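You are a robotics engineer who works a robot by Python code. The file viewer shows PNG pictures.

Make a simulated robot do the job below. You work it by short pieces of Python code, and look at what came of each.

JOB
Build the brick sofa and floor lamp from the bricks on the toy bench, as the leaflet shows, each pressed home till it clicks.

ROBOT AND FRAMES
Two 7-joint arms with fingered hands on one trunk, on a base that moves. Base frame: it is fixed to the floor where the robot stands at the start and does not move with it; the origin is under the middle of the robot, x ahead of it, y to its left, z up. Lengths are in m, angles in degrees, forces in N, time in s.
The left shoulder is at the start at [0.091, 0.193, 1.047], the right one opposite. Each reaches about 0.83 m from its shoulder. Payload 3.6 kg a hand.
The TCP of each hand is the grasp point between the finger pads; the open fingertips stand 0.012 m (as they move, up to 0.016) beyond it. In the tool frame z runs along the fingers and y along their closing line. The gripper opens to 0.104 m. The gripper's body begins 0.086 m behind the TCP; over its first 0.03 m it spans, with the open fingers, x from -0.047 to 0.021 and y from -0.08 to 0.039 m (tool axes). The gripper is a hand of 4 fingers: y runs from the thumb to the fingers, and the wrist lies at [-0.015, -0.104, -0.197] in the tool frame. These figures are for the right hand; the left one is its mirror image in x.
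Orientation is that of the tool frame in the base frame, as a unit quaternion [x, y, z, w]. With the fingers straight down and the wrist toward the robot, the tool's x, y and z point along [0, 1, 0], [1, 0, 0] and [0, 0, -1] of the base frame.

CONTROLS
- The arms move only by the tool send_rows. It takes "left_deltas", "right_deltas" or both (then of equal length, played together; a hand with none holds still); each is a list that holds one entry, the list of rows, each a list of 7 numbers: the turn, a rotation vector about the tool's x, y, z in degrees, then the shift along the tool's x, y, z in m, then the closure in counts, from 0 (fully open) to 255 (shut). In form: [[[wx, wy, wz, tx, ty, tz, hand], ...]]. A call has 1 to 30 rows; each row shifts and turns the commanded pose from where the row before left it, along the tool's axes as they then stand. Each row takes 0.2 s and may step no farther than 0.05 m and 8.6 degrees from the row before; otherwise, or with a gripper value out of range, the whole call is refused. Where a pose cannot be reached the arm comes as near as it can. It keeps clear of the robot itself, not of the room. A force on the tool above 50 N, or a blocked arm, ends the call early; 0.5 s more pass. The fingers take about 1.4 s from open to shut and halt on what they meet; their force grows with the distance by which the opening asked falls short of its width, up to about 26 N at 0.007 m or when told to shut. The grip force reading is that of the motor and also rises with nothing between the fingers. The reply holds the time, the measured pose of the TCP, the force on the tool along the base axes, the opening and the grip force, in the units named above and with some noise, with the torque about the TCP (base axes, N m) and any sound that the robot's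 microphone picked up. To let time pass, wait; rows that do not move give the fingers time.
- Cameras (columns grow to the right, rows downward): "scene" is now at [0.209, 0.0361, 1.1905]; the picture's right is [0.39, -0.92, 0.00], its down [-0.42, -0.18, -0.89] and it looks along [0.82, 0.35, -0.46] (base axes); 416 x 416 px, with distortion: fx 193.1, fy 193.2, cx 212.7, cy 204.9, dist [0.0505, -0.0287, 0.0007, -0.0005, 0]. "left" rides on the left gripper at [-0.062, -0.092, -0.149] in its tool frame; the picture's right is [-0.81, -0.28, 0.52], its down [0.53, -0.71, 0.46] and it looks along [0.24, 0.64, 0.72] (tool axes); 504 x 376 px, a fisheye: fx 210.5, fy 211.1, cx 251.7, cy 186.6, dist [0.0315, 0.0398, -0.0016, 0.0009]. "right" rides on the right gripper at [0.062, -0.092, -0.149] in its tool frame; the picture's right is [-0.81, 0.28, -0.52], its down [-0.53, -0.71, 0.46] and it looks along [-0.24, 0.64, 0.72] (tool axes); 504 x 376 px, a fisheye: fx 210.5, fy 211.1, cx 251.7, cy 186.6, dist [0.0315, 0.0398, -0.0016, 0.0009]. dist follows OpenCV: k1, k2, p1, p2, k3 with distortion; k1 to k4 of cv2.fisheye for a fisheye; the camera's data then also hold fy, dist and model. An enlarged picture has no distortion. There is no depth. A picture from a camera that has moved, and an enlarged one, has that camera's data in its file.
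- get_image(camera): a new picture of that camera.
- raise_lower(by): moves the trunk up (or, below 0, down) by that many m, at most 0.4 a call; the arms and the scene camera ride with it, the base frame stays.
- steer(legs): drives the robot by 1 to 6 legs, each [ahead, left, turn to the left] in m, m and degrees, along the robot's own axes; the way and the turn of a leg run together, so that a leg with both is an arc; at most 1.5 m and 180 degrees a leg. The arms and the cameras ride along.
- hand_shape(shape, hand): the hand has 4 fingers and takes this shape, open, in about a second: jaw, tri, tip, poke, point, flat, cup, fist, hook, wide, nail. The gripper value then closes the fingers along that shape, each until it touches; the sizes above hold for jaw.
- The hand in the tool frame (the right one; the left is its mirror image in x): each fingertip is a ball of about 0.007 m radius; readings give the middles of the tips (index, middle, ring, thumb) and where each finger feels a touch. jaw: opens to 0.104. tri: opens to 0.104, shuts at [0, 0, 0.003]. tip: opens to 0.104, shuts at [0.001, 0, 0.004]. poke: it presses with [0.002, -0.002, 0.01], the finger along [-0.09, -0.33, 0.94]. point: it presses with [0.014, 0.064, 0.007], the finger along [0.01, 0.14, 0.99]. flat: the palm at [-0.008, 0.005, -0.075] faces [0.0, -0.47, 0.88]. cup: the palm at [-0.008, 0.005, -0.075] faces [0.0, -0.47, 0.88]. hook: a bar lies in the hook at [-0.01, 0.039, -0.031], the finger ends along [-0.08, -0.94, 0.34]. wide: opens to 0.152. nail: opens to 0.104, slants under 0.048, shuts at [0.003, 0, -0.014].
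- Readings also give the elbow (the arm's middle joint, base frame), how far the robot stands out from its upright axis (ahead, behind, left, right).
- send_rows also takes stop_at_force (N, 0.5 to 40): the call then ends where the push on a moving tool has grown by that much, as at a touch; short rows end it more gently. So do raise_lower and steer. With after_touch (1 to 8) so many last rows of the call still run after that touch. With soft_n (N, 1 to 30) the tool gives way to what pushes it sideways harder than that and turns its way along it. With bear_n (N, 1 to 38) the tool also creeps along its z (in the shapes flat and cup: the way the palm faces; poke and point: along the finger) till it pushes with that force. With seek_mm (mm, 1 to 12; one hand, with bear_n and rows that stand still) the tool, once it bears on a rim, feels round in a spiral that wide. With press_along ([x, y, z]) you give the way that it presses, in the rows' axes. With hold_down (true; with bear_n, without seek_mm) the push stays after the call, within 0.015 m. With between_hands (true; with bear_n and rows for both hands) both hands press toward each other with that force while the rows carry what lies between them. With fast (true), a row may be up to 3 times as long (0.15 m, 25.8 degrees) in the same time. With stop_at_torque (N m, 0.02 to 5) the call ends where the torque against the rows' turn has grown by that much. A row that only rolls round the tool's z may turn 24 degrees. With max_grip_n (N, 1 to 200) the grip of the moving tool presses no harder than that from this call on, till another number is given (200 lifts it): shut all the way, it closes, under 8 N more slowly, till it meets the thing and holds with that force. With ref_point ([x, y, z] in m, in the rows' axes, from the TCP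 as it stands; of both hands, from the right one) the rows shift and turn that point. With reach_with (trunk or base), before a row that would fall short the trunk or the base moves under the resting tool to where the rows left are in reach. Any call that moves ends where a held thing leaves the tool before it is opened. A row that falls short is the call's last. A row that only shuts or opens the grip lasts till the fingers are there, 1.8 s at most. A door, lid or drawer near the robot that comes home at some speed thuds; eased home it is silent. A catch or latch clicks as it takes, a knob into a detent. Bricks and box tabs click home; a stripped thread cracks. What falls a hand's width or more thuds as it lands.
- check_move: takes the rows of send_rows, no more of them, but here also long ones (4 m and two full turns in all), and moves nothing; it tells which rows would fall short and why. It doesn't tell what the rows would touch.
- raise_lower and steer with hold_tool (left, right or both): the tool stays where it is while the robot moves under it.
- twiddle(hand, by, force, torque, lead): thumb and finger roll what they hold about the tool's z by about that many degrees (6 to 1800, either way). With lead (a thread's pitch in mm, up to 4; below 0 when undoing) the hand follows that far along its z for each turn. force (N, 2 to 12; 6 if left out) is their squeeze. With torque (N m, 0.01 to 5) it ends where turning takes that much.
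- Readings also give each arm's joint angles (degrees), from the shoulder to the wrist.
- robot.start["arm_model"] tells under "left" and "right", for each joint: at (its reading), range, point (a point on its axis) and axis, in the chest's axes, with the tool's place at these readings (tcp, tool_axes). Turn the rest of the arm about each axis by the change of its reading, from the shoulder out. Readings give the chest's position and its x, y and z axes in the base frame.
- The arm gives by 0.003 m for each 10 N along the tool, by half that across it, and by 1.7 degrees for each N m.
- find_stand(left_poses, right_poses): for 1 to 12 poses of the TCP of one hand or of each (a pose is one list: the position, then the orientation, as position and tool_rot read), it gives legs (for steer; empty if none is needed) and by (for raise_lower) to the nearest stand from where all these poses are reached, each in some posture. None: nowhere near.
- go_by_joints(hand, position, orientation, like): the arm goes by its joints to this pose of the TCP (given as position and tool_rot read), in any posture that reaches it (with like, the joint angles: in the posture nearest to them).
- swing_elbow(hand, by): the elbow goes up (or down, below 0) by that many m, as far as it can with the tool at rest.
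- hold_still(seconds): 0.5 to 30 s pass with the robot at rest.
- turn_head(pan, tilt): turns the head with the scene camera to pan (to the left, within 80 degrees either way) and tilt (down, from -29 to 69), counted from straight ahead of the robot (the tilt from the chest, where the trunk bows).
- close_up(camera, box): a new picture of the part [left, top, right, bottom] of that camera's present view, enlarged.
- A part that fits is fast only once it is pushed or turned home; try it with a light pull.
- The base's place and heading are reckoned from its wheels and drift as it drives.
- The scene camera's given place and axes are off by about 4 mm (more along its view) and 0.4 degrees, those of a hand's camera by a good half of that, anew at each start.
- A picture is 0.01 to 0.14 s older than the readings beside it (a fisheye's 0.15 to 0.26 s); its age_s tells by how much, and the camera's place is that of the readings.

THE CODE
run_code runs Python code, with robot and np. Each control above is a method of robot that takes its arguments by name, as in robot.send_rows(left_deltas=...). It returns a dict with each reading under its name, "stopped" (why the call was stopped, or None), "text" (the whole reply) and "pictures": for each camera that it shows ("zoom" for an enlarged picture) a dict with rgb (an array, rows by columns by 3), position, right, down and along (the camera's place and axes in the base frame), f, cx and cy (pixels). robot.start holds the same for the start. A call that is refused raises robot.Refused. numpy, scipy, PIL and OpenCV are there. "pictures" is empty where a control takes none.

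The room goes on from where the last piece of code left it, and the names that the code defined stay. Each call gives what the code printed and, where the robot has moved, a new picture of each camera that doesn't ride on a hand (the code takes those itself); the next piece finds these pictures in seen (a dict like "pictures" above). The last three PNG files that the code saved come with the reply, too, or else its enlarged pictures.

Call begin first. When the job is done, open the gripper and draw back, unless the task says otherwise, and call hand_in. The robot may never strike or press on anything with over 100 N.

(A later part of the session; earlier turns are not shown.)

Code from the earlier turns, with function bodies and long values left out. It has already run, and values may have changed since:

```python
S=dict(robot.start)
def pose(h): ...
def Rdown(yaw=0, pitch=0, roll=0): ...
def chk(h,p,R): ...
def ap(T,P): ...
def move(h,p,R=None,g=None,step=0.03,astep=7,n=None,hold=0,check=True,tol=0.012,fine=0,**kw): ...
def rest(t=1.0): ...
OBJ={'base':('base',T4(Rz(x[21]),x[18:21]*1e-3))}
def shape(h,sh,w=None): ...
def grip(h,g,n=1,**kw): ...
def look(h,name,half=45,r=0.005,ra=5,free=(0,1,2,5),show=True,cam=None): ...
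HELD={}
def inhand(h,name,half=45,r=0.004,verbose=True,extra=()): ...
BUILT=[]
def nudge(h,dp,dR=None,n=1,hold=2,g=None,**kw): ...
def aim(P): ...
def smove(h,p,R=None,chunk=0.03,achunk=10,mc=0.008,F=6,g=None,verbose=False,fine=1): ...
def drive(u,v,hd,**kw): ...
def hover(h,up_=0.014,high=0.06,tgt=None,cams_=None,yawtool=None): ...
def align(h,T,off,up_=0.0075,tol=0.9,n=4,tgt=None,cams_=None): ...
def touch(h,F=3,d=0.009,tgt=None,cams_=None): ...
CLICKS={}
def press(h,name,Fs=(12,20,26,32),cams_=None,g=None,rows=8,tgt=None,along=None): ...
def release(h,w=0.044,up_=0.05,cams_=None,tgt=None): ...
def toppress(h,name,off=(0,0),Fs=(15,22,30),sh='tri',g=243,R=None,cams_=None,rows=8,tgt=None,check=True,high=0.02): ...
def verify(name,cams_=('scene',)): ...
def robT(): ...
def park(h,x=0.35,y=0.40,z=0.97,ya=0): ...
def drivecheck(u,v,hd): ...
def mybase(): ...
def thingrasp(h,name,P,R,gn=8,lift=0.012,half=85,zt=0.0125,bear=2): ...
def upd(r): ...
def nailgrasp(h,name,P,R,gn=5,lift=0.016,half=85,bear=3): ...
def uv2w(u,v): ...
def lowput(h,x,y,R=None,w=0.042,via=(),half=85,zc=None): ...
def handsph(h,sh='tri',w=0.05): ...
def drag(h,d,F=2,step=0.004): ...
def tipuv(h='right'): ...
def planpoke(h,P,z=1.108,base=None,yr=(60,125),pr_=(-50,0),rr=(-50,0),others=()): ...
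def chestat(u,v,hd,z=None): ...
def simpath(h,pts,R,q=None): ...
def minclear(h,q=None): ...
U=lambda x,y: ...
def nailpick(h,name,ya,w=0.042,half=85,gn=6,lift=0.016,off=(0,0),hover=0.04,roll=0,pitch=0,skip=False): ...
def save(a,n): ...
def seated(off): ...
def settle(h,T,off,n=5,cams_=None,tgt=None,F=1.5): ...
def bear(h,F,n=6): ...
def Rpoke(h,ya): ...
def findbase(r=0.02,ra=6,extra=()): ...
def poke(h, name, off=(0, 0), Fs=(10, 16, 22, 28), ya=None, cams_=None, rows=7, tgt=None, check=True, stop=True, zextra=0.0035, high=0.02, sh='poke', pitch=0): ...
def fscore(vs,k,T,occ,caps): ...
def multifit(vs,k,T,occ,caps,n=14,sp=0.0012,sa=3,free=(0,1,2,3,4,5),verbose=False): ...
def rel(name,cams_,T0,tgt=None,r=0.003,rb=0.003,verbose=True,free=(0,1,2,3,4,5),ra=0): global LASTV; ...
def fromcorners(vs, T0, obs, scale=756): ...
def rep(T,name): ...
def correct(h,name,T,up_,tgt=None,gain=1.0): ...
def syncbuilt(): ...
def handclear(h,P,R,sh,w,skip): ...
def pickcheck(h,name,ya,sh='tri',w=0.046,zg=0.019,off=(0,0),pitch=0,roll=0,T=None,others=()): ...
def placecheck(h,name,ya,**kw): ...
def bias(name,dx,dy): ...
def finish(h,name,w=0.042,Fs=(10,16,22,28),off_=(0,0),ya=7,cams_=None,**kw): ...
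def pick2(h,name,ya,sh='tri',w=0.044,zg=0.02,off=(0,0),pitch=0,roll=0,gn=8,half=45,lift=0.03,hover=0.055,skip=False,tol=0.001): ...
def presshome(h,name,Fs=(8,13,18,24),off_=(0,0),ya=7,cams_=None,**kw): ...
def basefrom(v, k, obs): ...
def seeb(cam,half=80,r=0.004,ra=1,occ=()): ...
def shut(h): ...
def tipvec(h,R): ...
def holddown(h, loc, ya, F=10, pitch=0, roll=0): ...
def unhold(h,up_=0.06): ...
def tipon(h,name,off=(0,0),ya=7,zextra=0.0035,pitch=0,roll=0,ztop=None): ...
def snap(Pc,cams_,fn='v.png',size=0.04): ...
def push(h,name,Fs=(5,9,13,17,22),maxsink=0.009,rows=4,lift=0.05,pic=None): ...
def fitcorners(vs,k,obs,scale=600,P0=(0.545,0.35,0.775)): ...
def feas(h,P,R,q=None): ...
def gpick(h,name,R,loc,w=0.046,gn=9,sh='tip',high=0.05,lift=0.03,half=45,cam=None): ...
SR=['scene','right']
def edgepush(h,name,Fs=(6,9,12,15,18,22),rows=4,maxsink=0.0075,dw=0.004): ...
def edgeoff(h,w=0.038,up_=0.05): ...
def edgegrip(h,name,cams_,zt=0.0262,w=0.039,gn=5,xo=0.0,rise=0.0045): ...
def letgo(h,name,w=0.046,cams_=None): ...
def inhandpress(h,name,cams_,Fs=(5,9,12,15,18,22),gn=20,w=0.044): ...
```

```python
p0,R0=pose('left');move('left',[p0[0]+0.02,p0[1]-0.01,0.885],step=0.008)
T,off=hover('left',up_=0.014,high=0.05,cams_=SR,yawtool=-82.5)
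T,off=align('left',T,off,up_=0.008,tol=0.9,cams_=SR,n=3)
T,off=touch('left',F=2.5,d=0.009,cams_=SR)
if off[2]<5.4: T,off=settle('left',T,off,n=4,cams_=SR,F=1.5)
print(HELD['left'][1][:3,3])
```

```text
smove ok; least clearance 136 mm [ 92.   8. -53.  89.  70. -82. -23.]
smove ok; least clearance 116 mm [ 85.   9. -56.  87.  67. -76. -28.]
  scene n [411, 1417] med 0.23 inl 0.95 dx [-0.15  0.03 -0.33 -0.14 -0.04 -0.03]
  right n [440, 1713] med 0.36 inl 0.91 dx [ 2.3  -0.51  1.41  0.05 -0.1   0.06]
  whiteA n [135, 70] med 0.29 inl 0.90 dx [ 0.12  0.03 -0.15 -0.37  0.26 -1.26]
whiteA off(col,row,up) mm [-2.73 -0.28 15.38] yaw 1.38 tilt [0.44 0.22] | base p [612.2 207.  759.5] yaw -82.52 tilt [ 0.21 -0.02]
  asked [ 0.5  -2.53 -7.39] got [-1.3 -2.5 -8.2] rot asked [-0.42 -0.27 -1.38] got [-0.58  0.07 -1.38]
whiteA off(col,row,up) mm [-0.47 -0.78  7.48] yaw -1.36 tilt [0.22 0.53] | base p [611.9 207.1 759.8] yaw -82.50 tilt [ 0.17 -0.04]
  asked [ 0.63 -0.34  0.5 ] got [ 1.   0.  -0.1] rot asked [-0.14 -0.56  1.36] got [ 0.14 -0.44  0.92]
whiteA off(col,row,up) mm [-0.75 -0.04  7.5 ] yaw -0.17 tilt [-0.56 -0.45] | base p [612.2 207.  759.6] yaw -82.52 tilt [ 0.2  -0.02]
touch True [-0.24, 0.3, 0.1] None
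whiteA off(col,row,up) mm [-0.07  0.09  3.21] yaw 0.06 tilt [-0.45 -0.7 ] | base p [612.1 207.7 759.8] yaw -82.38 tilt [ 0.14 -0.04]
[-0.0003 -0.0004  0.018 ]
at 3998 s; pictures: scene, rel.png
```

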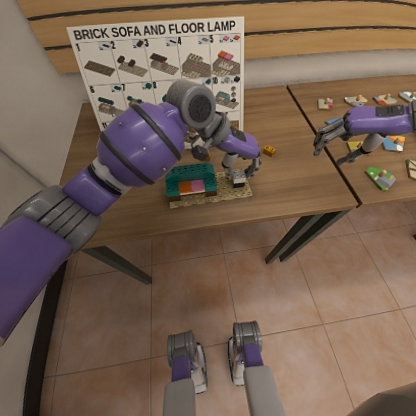

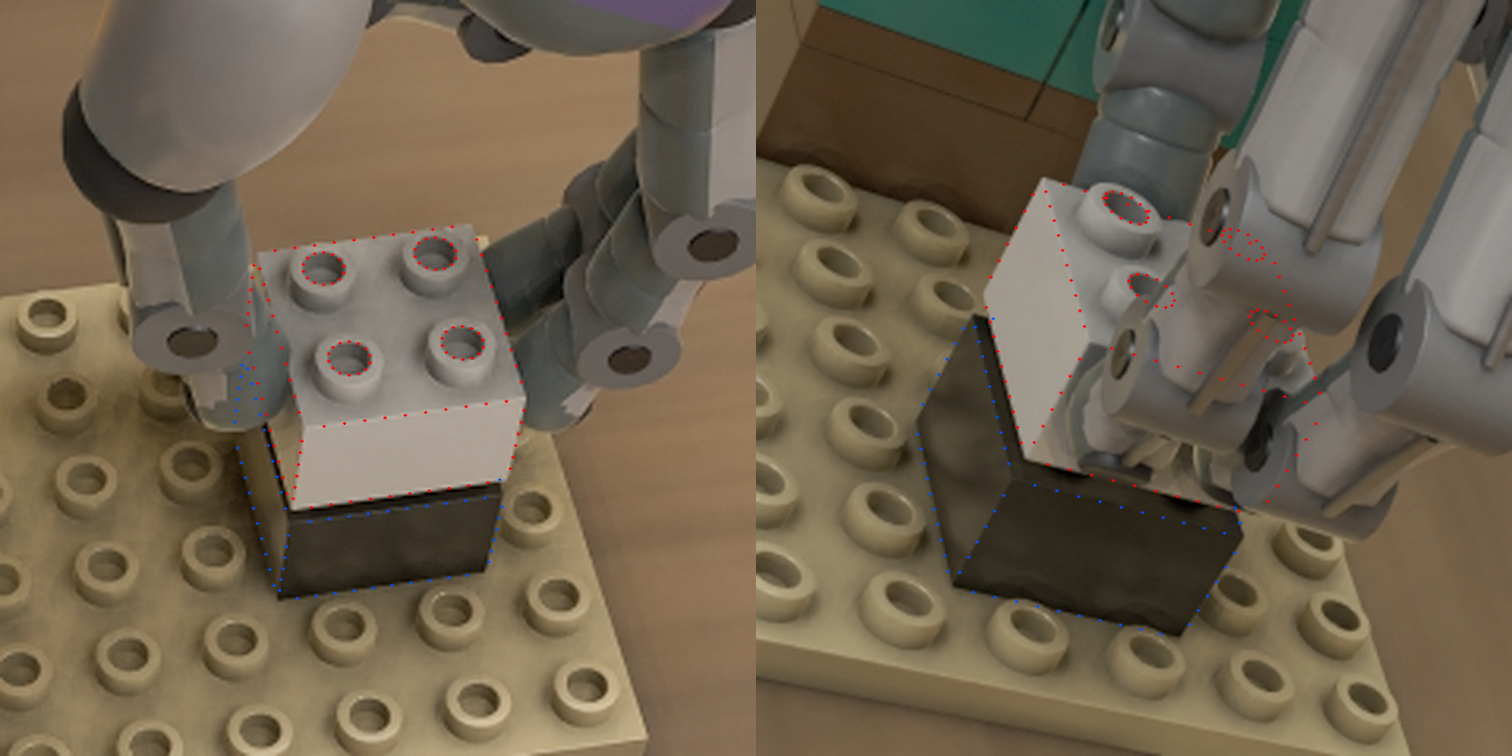

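```python
T,off=inhandpress('left','whiteA',SR,w=0.042)
```

```text
19.4 0.0237
bear 5 dz -0.5 [-0.6, 0.42, 4.07] None None 0.0237
      [[-0.008, 0.0154, 0.0044], [0.0102, 0.0147, 0.0024], None, [0.0005, -0.0167, 0.0032]] 19.8
bear 9 dz -0.6 [-0.67, 0.84, 7.52] None None 0.0237
      [[-0.0071, 0.0147, 0.004], [0.0091, 0.0145, 0.0032], None, [-0.0002, -0.0171, 0.0026]] 19.8
bear 12 dz -2.6 [-0.81, 1.04, 8.58] None None 0.0233
      [[-0.0081, 0.0145, 0.0045], [0.0093, 0.0151, 0.0036], None, [0.0, -0.0173, 0.0024]] 20.1
bear 15 dz -0.8 [-1.44, 1.66, 12.88] click None 0.0232
      [[-0.0074, 0.0151, 0.0039], [0.0088, 0.0149, 0.0044], None, [-0.0005, -0.0167, 0.0025]] 19.8
bear 15 dz -0.1 [-1.63, 1.59, 14.71] None None 0.0233
bear 5 dz 0.8 [-0.7, 0.36, 7.46] None None 0.023
bear 1.5 dz 0.4 [-0.04, -0.09, 2.93] None None 0.0234
  base moved [-0.  -0.1  0.4] turned -0.0
whiteA off(col,row,up) mm [-0.15  0.12 -0.08] yaw 0.08 tilt [-0.03 -0.02] | base p [612.  207.6 759.9] yaw -82.33 tilt [ 0.1  -0.08]
at 4011 s; pictures: scene, base.png, rel.png
```

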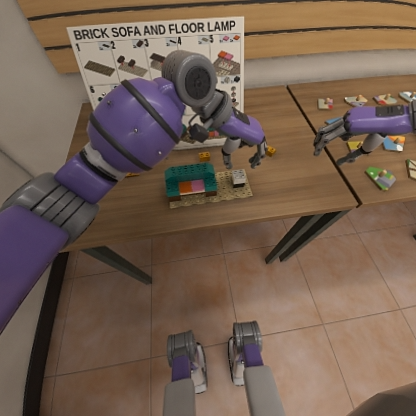

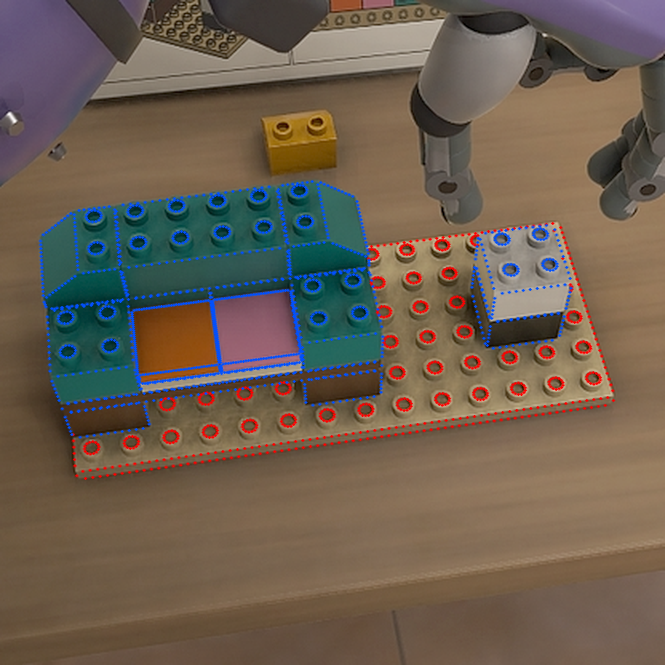

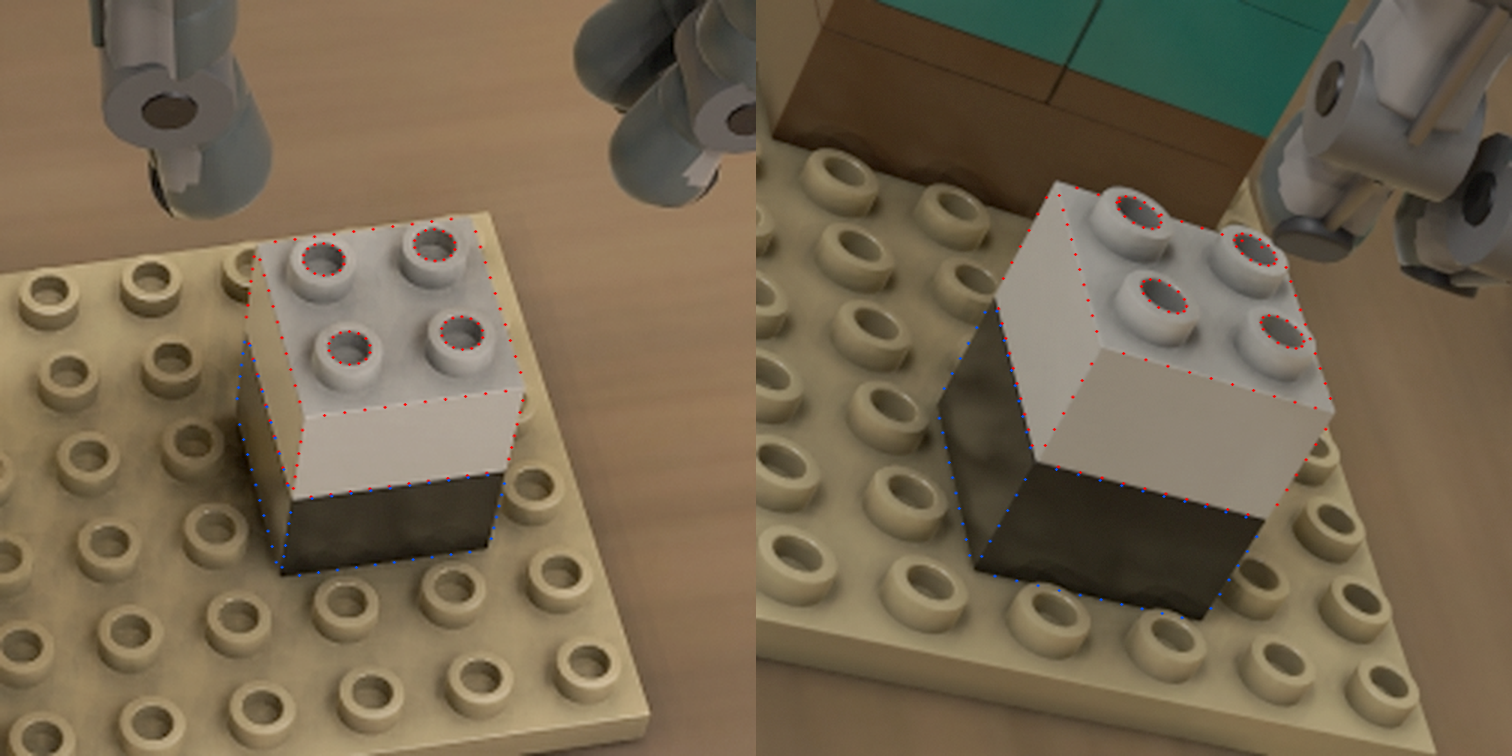

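```python
p0,R0=pose('left');move('left',[p0[0],p0[1],0.885],step=0.008)
v=pick2('left','whiteB',-70,sh='tri',w=0.045,zg=0.017,gn=12,half=45,tol=0.0013)
p0,R0=pose('left');move('left',[p0[0],p0[1]-0.01,0.885],step=0.008)
T,off=hover('left',up_=0.014,high=0.05,cams_=SR,yawtool=-82.5)
T,off=align('left',T,off,up_=0.008,tol=0.9,cams_=SR,n=3)
T,off=touch('left',F=2.5,d=0.009,cams_=SR)
if off[2]<5.4: T,off=settle('left',T,off,n=4,cams_=SR,F=1.5)
print(HELD['left'][1][:3,3])
```

```text
smove ok; least clearance 133 mm [ 70.  60. -23.  92.  99. -89. -58.]
smove ok; least clearance 143 mm [ 64.  58. -24.  89.  96. -83. -64.]
coarse 0.75 0.0 [-0.8  0.  -0. ]
  whiteB n [148] med 0.25 inl 0.96 dx [0.23 0.14 0.17 0.11]
whiteB p [572.6 556.4 760.1] yaw 20.14 tilt [0. 0.]
smove ok; least clearance 122 mm [ 61.  58. -24.  88.  95. -81. -66.]
coarse 0.77 -0.0 [-0.8  0.  -0. ]
  whiteB n [145] med 0.28 inl 0.92 dx [-0.01  0.01  0.09 -0.22]
whiteB p [571.8 556.1 760. ] yaw 19.92 tilt [0. 0.]
  err [-1.4 -1.3 -3.4]
coarse 0.62 -0.0 [ 0.  0. -0.]
  whiteB n [119] med 0.33 inl 0.92 dx [0.02 0.18 0.02 0.01]
whiteB p [571.8 556.3 760.1] yaw 19.93 tilt [0. 0.]
  err [-0.5  0.3  0.7]
width 0.0263 force 11.7 [[-0.0094, 0.0139, 0.0038], [0.0089, 0.0137, 0.0037], None, [-0.0001, -0.0177, 0.0035]] [-0.02, 0.0, -0.12] ['stops so far: 3']
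lifted: width 0.0263 [-0.22, 0.23, -0.05] ['stops so far: 3']
coarse 0.55 -2.5 [ 0.   0.  -0.8]
  whiteB n [99] med 0.27 inl 0.83 dx [-0.37  0.85  1.18  0.11  0.23  0.78]
whiteB p [570.9 556.9 791.2] yaw 18.21 tilt [ 0.26 -0.04] in tool [-0.8 -1.4 15.8]
smove ok; least clearance 134 mm [ 91.   8. -53.  90.  69. -83. -22.]
smove ok; least clearance 120 mm [ 86.   8. -55.  88.  66. -78. -26.]
  scene n [331, 1468] med 0.22 inl 0.96 dx [-0.15  0.33 -0.58 -0.13 -0.11 -0.09]
  right n [337, 1763] med 0.36 inl 0.90 dx [ 2.37 -0.9   1.36  0.07 -0.12 -0.  ]
  whiteB n [135, 68] med 0.26 inl 0.92 dx [-0.36  0.18  0.24  0.23  0.12  0.32]
whiteB off(col,row,up) mm [-1.14  2.   12.71] yaw 0.32 tilt [0.27 0.11] | base p [612.5 207.6 759.4] yaw -82.41 tilt [0.22 0.04]
  asked [-1.93 -1.32 -4.7 ] got [-3.4 -2.3 -3.2] rot asked [-0.25 -0.15 -0.31] got [-0.01  0.11 -0.46]
whiteB off(col,row,up) mm [ 0.53 -0.38  9.45] yaw -0.15 tilt [0.21 0.15] | base p [612.2 207.6 759.7] yaw -82.35 tilt [ 0.16 -0.01]
touch True [-0.05, 0.45, 0.81] None
whiteB off(col,row,up) mm [ 0.67 -0.16  3.84] yaw -0.16 tilt [ 0.5  -0.09] | base p [612.3 207.6 759.7] yaw -82.37 tilt [ 0.18 -0.  ]
  slide [0.05 0.54 0.  ] turn 0.2 [0.49, 0.3, 0.92] None
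whiteB off(col,row,up) mm [ 0.54 -0.2   3.79] yaw -0.17 tilt [ 0.34 -0.24] | base p [612.2 207.6 759.7] yaw -82.37 tilt [ 0.18 -0.  ]
  slide [ 0.1   0.45 -0.  ] turn 0.2 [0.2, -1.02, 2.13] None
whiteB off(col,row,up) mm [-0.01  0.04  3.2 ] yaw -0.01 tilt [-0.08 -0.18] | base p [612.1 207.5 759.7] yaw -82.43 tilt [ 0.18 -0.02]
[0.0018 0.0008 0.0157]
at 4083 s; pictures: scene, look.png, rel.png
```

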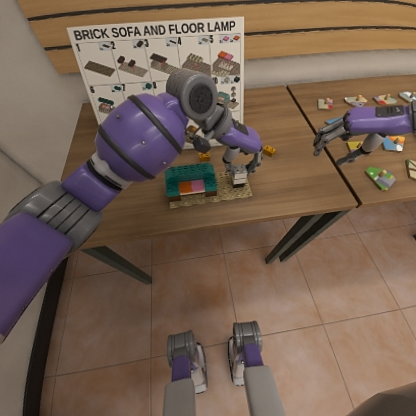

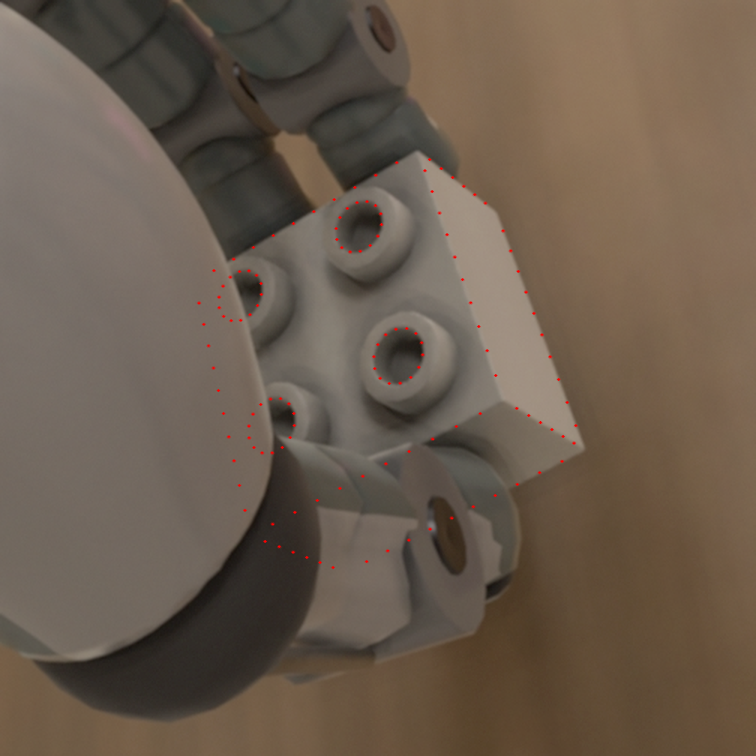

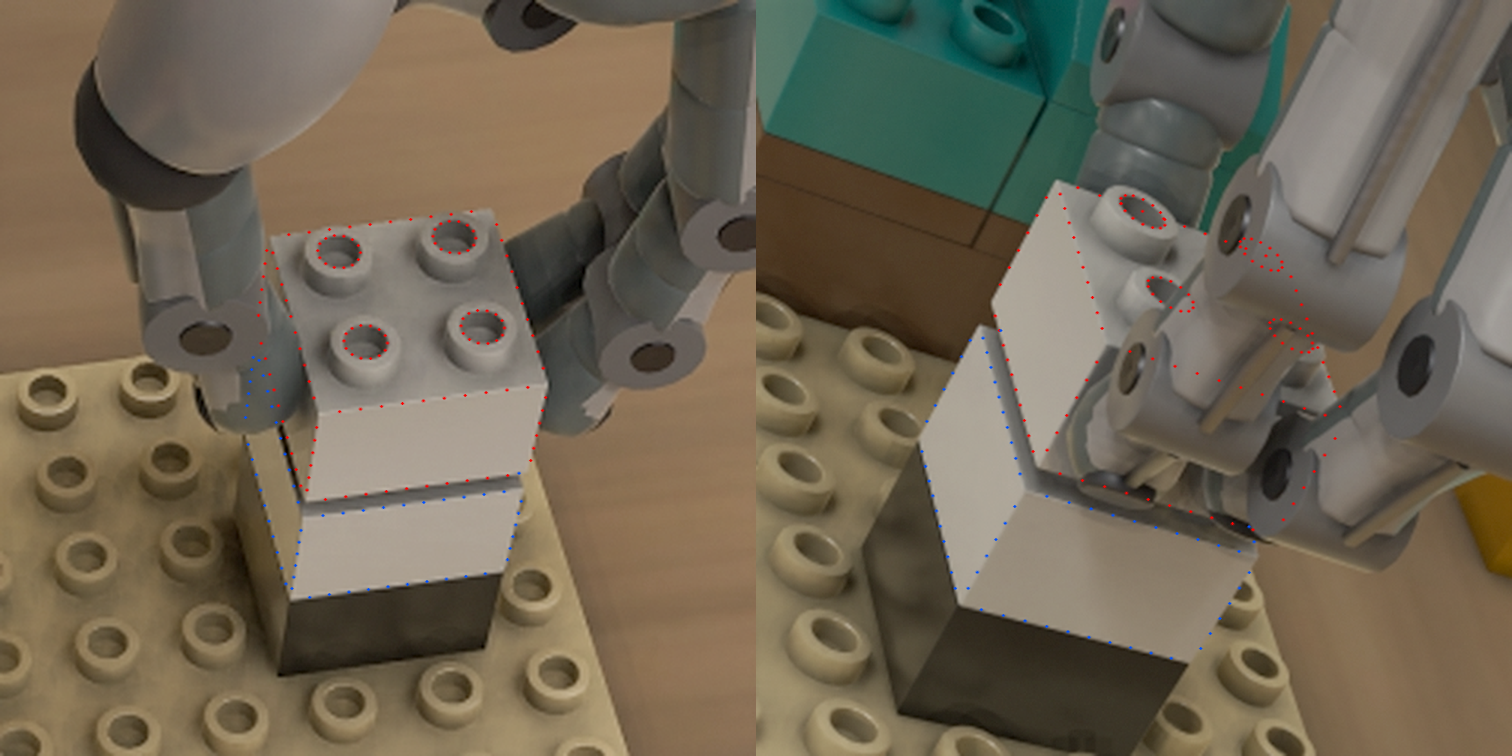

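```python
T,off=inhandpress('left','whiteB',SR,w=0.042)
```

```text
19.8 0.0243
bear 5 dz 0.3 [-0.36, 0.47, 4.08] None None 0.0243
      [[-0.0091, 0.0145, 0.0049], [0.0089, 0.0137, 0.0028], None, [0.0001, -0.0171, 0.0033]] 19.5
bear 9 dz -1.4 [-0.85, 1.38, 7.58] None None 0.0248
      [[-0.0089, 0.0142, 0.0039], [0.0084, 0.0136, 0.0024], None, [0.0001, -0.0177, 0.0026]] 19.9
bear 12 dz -2.1 [-1.0, 1.67, 8.97] None None 0.0248
      [[-0.0091, 0.013, 0.0044], [0.0091, 0.0147, 0.0033], None, [0.0, -0.0179, 0.003]] 20.4
bear 15 dz -1.7 [-1.0, 1.6, 13.2] click None 0.0254
      [[-0.0088, 0.0126, 0.0031], [0.0085, 0.014, 0.0032], None, [0.0001, -0.0179, 0.0015]] 20.3
bear 15 dz 0.0 [-1.29, 2.74, 14.59] None None 0.0254
bear 5 dz 0.2 [-0.39, 0.18, 6.87] None None 0.0252
bear 1.5 dz 0.2 [-0.21, -0.54, 2.6] None None 0.0251
  base moved [0.3 0.2 0. ] turned -0.0
whiteB off(col,row,up) mm [-0.02  0.11 -0.16] yaw 0.15 tilt [ 0.11 -0.21] | base p [612.1 207.8 759.8] yaw -82.43 tilt [ 0.14 -0.03]
at 4096 s; pictures: scene, base.png, rel.png
```

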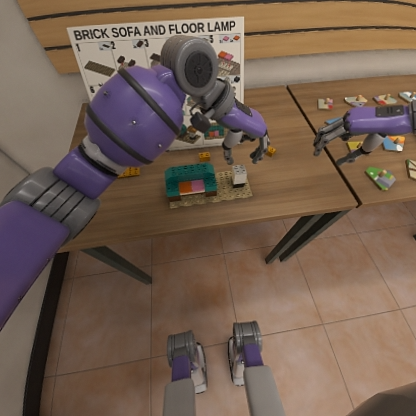

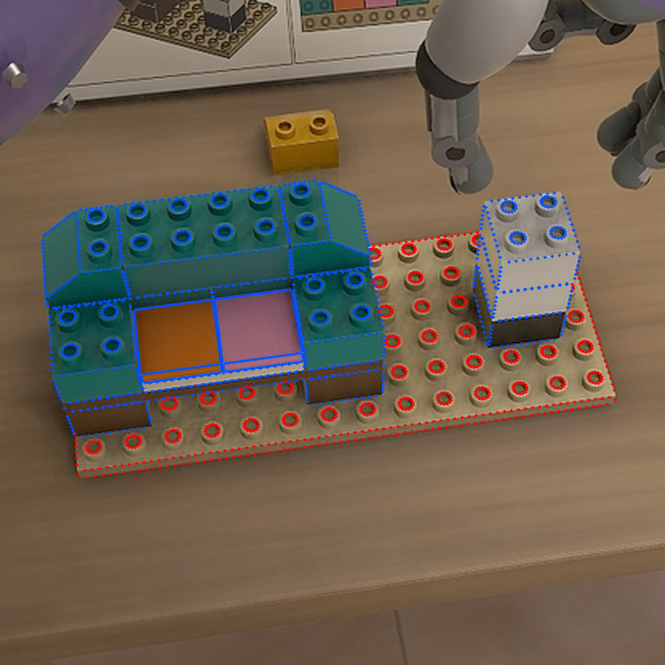

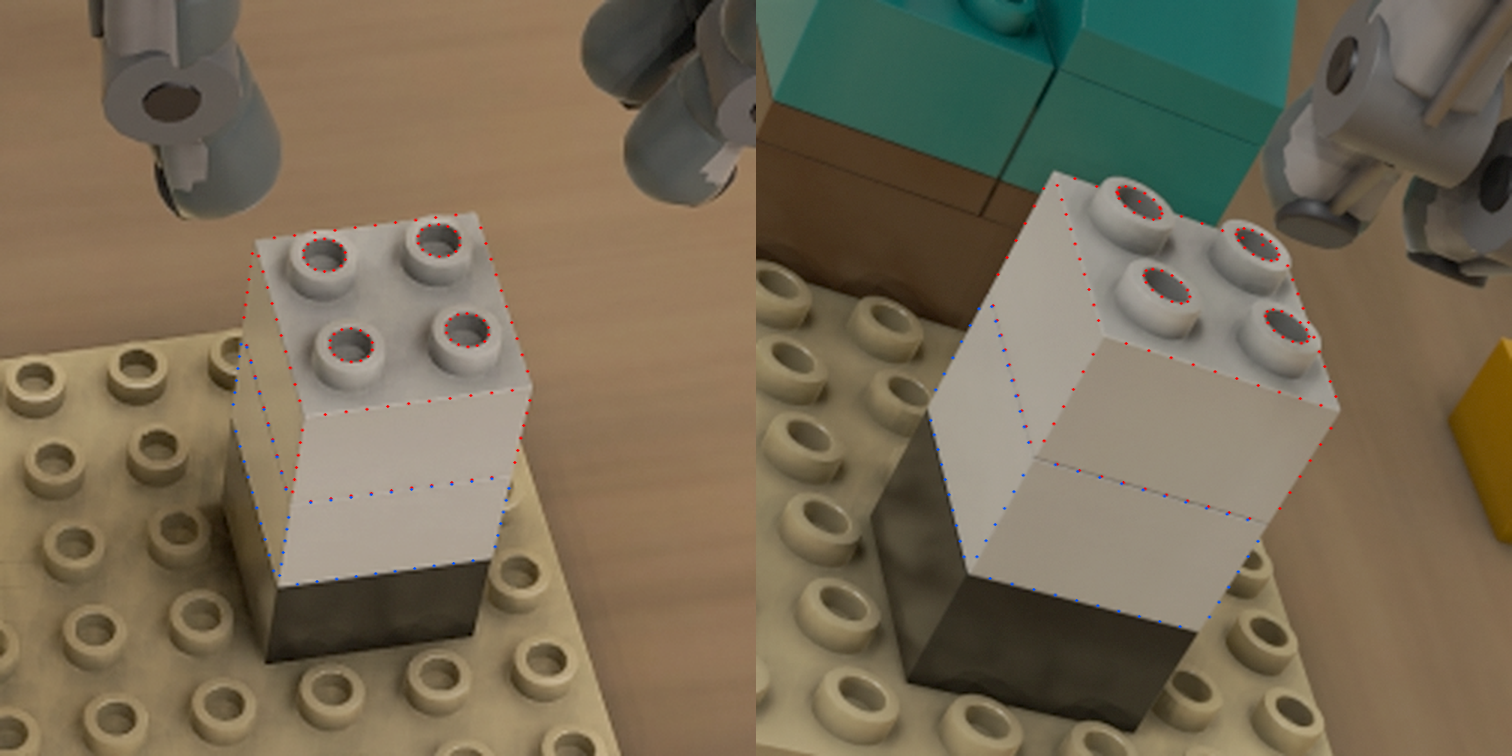

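```python
p0,R0=pose('left');move('left',[p0[0],p0[1],0.895],step=0.008)
smove('left',[0.50,0.66,0.92],Rdown(-70,0),chunk=0.08,achunk=18,fine=0);rest(0.5)
look('left','yplate',20,cam='scene',show=False)
pickcheck('right','yplate',8,sh='nail',w=0.042,zg=0.006);pickcheck('right','yplate',8,sh='nail',w=0.042,zg=0.006,roll=6)
print(chk('right',ap(OBJ['yplate'][1],[0,0,0.01]),Rdown(8)))
```

```text
smove ok; least clearance 136 mm [ 56.  76.  -7.  87. 111. -96. -70.]
coarse 0.88 0.0 [ 0.  0. -0.]
  yplate n [260] med 0.16 inl 0.97 dx [-0.01  0.    0.01  0.17]
yplate p [674.  444.2 759.4] yaw 98.32 tilt [0. 0.]
yplate right yaw 8 [(73.8, 'tslopeA', 7), (83.4, 'tealA', 7), (91.6, 'teal2A', 2)] ({'board': (27.0, 41), 'wedge': (30.0, 41), 'wall': (311.0, 39), 'table': (-7.0, 36)}, np.float64(0.0001), array([105., -14., -95.,  56.,  39., -70.,  80.]))
yplate right yaw 8 [(62.3, 'tslopeA', 7), (72.3, 'tealA', 7), (80.4, 'teal2A', 2)] ({'board': (26.0, 39), 'wedge': (28.0, 39), 'wall': (311.0, 39), 'table': (-7.0, 43)}, np.float64(0.0001), array([ 114.,  -12., -110.,   62.,   52.,  -59.,   92.]))
every row is in reach
right fingertips at the last pose, as now bent (base frame): [[0.703, 0.458, 0.765], [0.705, 0.44, 0.765], [0.672, 0.419, 0.825], [0.645, 0.441, 0.766]]
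at 4123 s; pictures: scene, 5178_zoom.png
```

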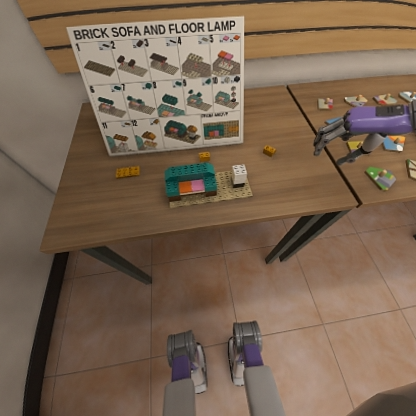

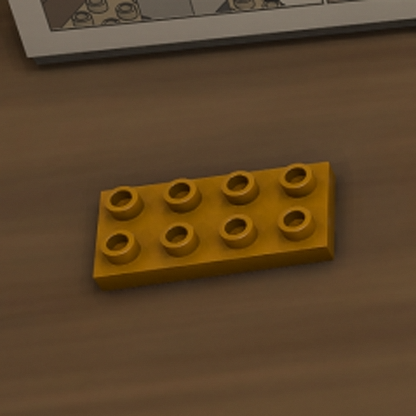

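```python
shape('right','nail',0.042)
smove('right',[0.64,0.05,0.895],Rdown(20,0),chunk=0.08,achunk=18,fine=0)
smove('right',[0.66,0.44,0.89],Rdown(8,0),chunk=0.08,achunk=18,fine=0)
v=nailpick('right','yplate',8,w=0.042,half=60,skip=True)
```

```text
smove ok; least clearance 160 mm [ 99.  65. -67. 126.  57. -71.  47.]
smove ok; least clearance 102 mm [116. -10. -86.  70.  46. -85.  79.]
smove ok; least clearance 46 mm [107. -12. -92.  61.  40. -74.  79.]
coarse 0.74 0.0 [ 1.6  0.8 -0. ]
  yplate n [199] med 0.18 inl 0.99 dx [-0.09  0.23 -0.24  0.05]
yplate p [672.8 445.5 759.7] yaw 98.37 tilt [0. 0.]
smove ok; least clearance 25 mm [102. -15. -92.  55.  36. -71.  78.]
coarse 0.59 -0.0 [-1.6 -0.8 -0. ]
  yplate n [164] med 0.22 inl 0.95 dx [ 0.03  0.64  1.02 -0.07]
yplate p [673.2 444.  761. ] yaw 98.30 tilt [0. 0.]
  err [ 0.1 -1.6 -7.9]
coarse 0.59 -0.0 [ 0.  0. -0.]
  yplate n [166] med 0.23 inl 0.94 dx [ 0.15 -0.18  0.16  0.09]
yplate p [673.3 444.2 761.1] yaw 98.39 tilt [0. 0.]
  err [-1.2 -1.5 -7.2]
coarse 0.61 -0.0 [ 0.   0.8 -0. ]
  yplate n [169] med 0.21 inl 0.96 dx [-0.19 -0.45 -0.27 -0.03]
yplate p [673.  443.9 760.9] yaw 98.36 tilt [0. 0.]
  err [-1.3 -0.3 -7.1]
touch True [[0.0044, 0.0249, -0.0056], None, None, None]
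[0.51, -0.1, 2.38] [[0.0048, 0.0256, -0.006], None, None, None]
width 0.0267 force 6.1 [[0.0008, 0.0153, -0.009], None, None, [0.0006, -0.0162, -0.0103]] ['stops so far: 3']
lifted: width 0.0263 6.8 [[0.0012, 0.0154, -0.0106], None, None, [0.0001, -0.0159, -0.0091]] ['stops so far: 3']
coarse 0.51 2.5 [ 1.6  0.  -2.4]
  yplate n [150] med 0.23 inl 0.94 dx [-0.88  0.23  0.3  -0.05  3.75 -2.29]
yplate p [672.1 443.6 773.1] yaw 98.58 tilt [-0.53  3.86] in tool [ 1.6 -2.1 -5.3]
at 4171 s; pictures: scene, look.png
```

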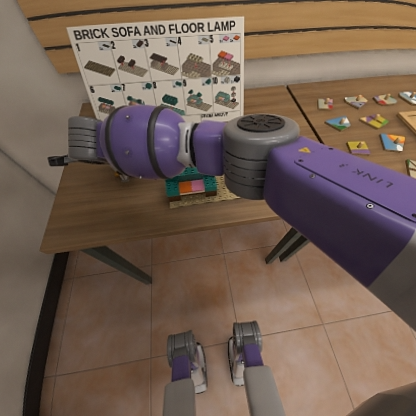

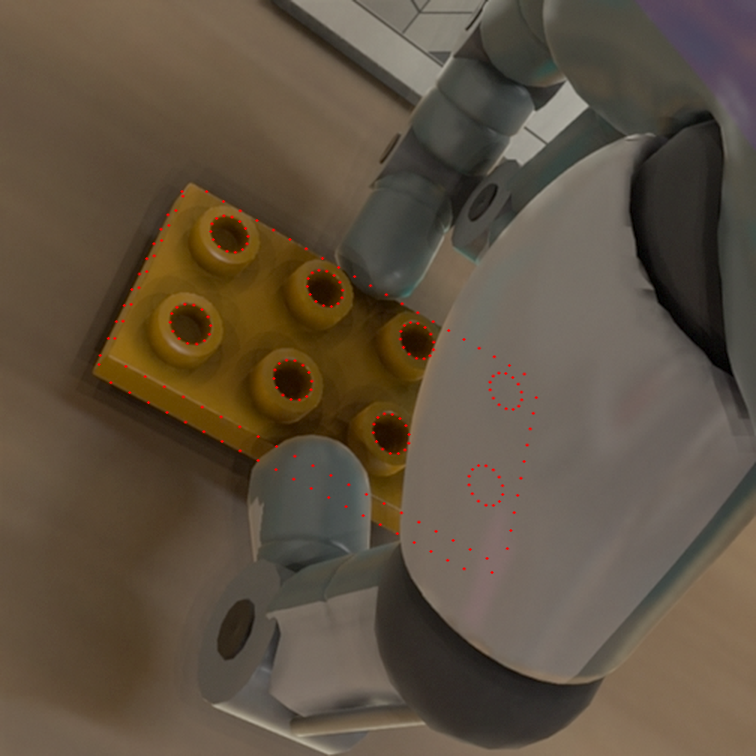

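```python
import inspect
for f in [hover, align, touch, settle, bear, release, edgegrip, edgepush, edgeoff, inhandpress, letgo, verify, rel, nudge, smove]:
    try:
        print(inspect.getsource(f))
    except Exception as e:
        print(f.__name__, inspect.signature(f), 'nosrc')
print(pose('right'), pose('left'))
print(HELD, BUILT)
```

```text
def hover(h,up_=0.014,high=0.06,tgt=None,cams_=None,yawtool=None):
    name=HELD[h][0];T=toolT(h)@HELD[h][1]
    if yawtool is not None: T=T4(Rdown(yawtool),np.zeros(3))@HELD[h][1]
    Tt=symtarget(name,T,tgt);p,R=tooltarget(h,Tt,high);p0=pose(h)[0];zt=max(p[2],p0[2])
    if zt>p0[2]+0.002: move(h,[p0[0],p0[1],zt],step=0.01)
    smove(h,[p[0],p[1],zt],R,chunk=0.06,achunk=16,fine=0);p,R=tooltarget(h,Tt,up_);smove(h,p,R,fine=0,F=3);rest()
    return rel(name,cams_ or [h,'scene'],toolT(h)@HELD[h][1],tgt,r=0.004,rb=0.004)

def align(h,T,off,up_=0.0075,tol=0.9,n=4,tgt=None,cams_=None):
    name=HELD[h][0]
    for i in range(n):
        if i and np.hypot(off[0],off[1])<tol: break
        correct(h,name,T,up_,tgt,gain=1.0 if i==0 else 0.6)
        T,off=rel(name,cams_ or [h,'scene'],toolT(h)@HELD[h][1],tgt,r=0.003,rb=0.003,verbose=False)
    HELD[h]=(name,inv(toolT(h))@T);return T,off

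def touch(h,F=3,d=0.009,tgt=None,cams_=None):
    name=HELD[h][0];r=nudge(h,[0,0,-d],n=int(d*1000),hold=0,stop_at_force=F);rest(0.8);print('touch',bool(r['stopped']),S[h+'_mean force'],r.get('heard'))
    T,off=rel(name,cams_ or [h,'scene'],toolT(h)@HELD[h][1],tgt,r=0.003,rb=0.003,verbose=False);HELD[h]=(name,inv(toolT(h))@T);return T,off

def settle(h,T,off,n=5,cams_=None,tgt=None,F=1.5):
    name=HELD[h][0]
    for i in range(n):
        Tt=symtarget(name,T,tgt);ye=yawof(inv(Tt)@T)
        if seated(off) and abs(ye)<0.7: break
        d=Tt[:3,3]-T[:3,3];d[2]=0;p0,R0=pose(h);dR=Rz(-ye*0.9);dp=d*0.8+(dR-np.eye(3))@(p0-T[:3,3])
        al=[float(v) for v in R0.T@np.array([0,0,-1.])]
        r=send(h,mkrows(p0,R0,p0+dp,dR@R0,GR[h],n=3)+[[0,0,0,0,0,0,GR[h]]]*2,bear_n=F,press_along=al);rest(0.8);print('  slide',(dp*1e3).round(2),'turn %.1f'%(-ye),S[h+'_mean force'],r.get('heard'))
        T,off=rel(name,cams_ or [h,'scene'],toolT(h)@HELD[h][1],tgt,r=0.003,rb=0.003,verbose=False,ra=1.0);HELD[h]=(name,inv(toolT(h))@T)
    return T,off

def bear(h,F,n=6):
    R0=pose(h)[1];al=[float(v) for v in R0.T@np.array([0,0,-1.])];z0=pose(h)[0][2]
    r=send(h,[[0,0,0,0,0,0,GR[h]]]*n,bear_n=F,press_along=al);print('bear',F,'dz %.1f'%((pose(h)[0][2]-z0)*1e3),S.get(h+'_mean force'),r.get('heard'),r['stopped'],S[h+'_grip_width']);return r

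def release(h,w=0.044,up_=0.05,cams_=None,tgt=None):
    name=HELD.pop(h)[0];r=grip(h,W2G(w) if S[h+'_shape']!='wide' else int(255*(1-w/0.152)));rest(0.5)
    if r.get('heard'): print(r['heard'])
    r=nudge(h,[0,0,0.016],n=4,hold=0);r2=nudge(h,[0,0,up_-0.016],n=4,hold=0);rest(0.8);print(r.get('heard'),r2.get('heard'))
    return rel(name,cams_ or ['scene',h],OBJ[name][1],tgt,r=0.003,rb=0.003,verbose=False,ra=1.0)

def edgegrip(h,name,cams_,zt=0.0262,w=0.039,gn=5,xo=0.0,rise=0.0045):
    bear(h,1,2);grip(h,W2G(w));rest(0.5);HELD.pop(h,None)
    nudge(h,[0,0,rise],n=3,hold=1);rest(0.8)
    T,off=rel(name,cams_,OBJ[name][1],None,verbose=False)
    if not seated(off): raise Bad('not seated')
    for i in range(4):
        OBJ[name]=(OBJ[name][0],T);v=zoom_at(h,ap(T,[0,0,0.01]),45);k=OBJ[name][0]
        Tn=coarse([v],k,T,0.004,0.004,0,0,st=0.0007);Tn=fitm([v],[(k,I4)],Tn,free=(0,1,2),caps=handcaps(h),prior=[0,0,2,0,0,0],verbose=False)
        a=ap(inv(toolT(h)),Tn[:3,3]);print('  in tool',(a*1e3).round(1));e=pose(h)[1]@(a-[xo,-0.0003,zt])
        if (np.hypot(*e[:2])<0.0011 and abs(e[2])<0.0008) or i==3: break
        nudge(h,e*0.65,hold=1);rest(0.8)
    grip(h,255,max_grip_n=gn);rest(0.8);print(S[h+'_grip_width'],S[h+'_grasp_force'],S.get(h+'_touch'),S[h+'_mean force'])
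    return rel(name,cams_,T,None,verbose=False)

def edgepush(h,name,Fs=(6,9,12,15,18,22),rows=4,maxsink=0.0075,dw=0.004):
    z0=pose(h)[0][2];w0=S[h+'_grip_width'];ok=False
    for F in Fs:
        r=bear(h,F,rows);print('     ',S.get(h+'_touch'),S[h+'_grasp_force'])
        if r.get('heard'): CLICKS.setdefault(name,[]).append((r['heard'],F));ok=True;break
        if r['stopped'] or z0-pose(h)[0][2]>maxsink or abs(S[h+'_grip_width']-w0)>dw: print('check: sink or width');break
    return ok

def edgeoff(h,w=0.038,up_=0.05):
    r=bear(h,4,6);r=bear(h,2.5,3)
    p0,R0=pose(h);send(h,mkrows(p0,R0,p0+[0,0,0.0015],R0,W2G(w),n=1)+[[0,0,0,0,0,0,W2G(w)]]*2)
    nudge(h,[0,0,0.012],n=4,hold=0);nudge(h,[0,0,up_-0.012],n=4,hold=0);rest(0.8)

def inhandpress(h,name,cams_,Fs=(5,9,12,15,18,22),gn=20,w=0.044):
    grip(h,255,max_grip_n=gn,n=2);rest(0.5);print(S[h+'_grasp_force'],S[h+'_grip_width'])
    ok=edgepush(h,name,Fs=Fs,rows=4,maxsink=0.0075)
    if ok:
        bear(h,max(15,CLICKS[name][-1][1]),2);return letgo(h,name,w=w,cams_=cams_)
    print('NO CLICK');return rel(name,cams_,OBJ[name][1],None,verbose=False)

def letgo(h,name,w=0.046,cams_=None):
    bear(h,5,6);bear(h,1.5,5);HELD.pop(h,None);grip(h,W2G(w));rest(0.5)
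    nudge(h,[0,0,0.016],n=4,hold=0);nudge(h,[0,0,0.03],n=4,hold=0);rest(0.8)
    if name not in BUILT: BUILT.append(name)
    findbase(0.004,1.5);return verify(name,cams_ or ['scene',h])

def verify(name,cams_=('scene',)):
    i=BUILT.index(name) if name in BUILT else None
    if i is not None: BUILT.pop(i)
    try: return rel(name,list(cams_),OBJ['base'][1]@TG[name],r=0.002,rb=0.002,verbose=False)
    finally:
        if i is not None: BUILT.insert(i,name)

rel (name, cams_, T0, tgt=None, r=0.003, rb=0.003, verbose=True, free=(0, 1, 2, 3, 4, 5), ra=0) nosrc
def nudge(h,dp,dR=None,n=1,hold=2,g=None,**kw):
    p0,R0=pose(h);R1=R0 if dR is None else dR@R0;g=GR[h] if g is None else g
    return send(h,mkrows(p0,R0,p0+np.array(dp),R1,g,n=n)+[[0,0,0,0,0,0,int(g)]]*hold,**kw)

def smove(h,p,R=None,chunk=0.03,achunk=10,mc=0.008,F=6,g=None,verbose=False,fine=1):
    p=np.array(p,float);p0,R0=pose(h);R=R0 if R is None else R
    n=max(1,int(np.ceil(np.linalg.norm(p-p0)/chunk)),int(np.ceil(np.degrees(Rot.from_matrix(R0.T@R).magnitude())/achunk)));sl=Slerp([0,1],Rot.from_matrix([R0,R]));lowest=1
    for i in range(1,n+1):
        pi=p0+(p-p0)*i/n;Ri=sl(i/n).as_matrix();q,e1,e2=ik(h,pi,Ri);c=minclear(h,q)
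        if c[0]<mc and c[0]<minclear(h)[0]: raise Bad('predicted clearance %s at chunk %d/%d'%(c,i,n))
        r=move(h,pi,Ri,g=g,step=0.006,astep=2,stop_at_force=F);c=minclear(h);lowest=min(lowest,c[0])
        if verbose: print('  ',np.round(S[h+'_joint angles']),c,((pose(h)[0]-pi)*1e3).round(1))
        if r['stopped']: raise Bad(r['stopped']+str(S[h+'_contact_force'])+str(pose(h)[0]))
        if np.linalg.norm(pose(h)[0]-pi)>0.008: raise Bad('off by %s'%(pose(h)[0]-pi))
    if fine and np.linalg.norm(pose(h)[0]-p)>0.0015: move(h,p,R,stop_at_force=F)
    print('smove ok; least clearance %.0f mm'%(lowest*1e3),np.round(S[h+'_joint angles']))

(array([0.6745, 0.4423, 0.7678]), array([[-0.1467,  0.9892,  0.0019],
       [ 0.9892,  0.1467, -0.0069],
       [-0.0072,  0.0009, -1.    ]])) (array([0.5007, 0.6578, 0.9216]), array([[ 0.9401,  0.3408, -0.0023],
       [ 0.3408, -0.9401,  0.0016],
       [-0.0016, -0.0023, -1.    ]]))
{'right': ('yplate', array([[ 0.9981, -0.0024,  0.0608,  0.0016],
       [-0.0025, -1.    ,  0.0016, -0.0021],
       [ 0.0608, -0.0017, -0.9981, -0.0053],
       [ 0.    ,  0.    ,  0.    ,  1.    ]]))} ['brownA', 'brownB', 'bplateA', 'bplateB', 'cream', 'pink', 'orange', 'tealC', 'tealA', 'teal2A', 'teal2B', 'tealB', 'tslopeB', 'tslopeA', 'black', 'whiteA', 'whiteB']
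at 4171 s; pictures: none, as the robot has not moved
```

```python
p,R=pose('right')
smove('right',[p[0],p[1],0.885],R,fine=0);rest(0.8)
print(pose('right')[0],S['right_grip_width'],S['right_grasp_force'],S.get('right_touch'))
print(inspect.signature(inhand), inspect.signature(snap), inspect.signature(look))
inhand('right')
```

```text
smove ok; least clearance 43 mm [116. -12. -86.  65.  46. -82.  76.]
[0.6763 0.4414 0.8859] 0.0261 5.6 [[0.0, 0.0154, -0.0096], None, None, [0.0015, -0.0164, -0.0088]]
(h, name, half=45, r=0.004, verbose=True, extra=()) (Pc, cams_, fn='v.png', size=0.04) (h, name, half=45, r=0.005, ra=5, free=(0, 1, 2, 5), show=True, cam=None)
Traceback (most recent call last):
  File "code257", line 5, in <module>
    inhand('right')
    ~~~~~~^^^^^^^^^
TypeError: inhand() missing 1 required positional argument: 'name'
at 4178 s; pictures: scene
```

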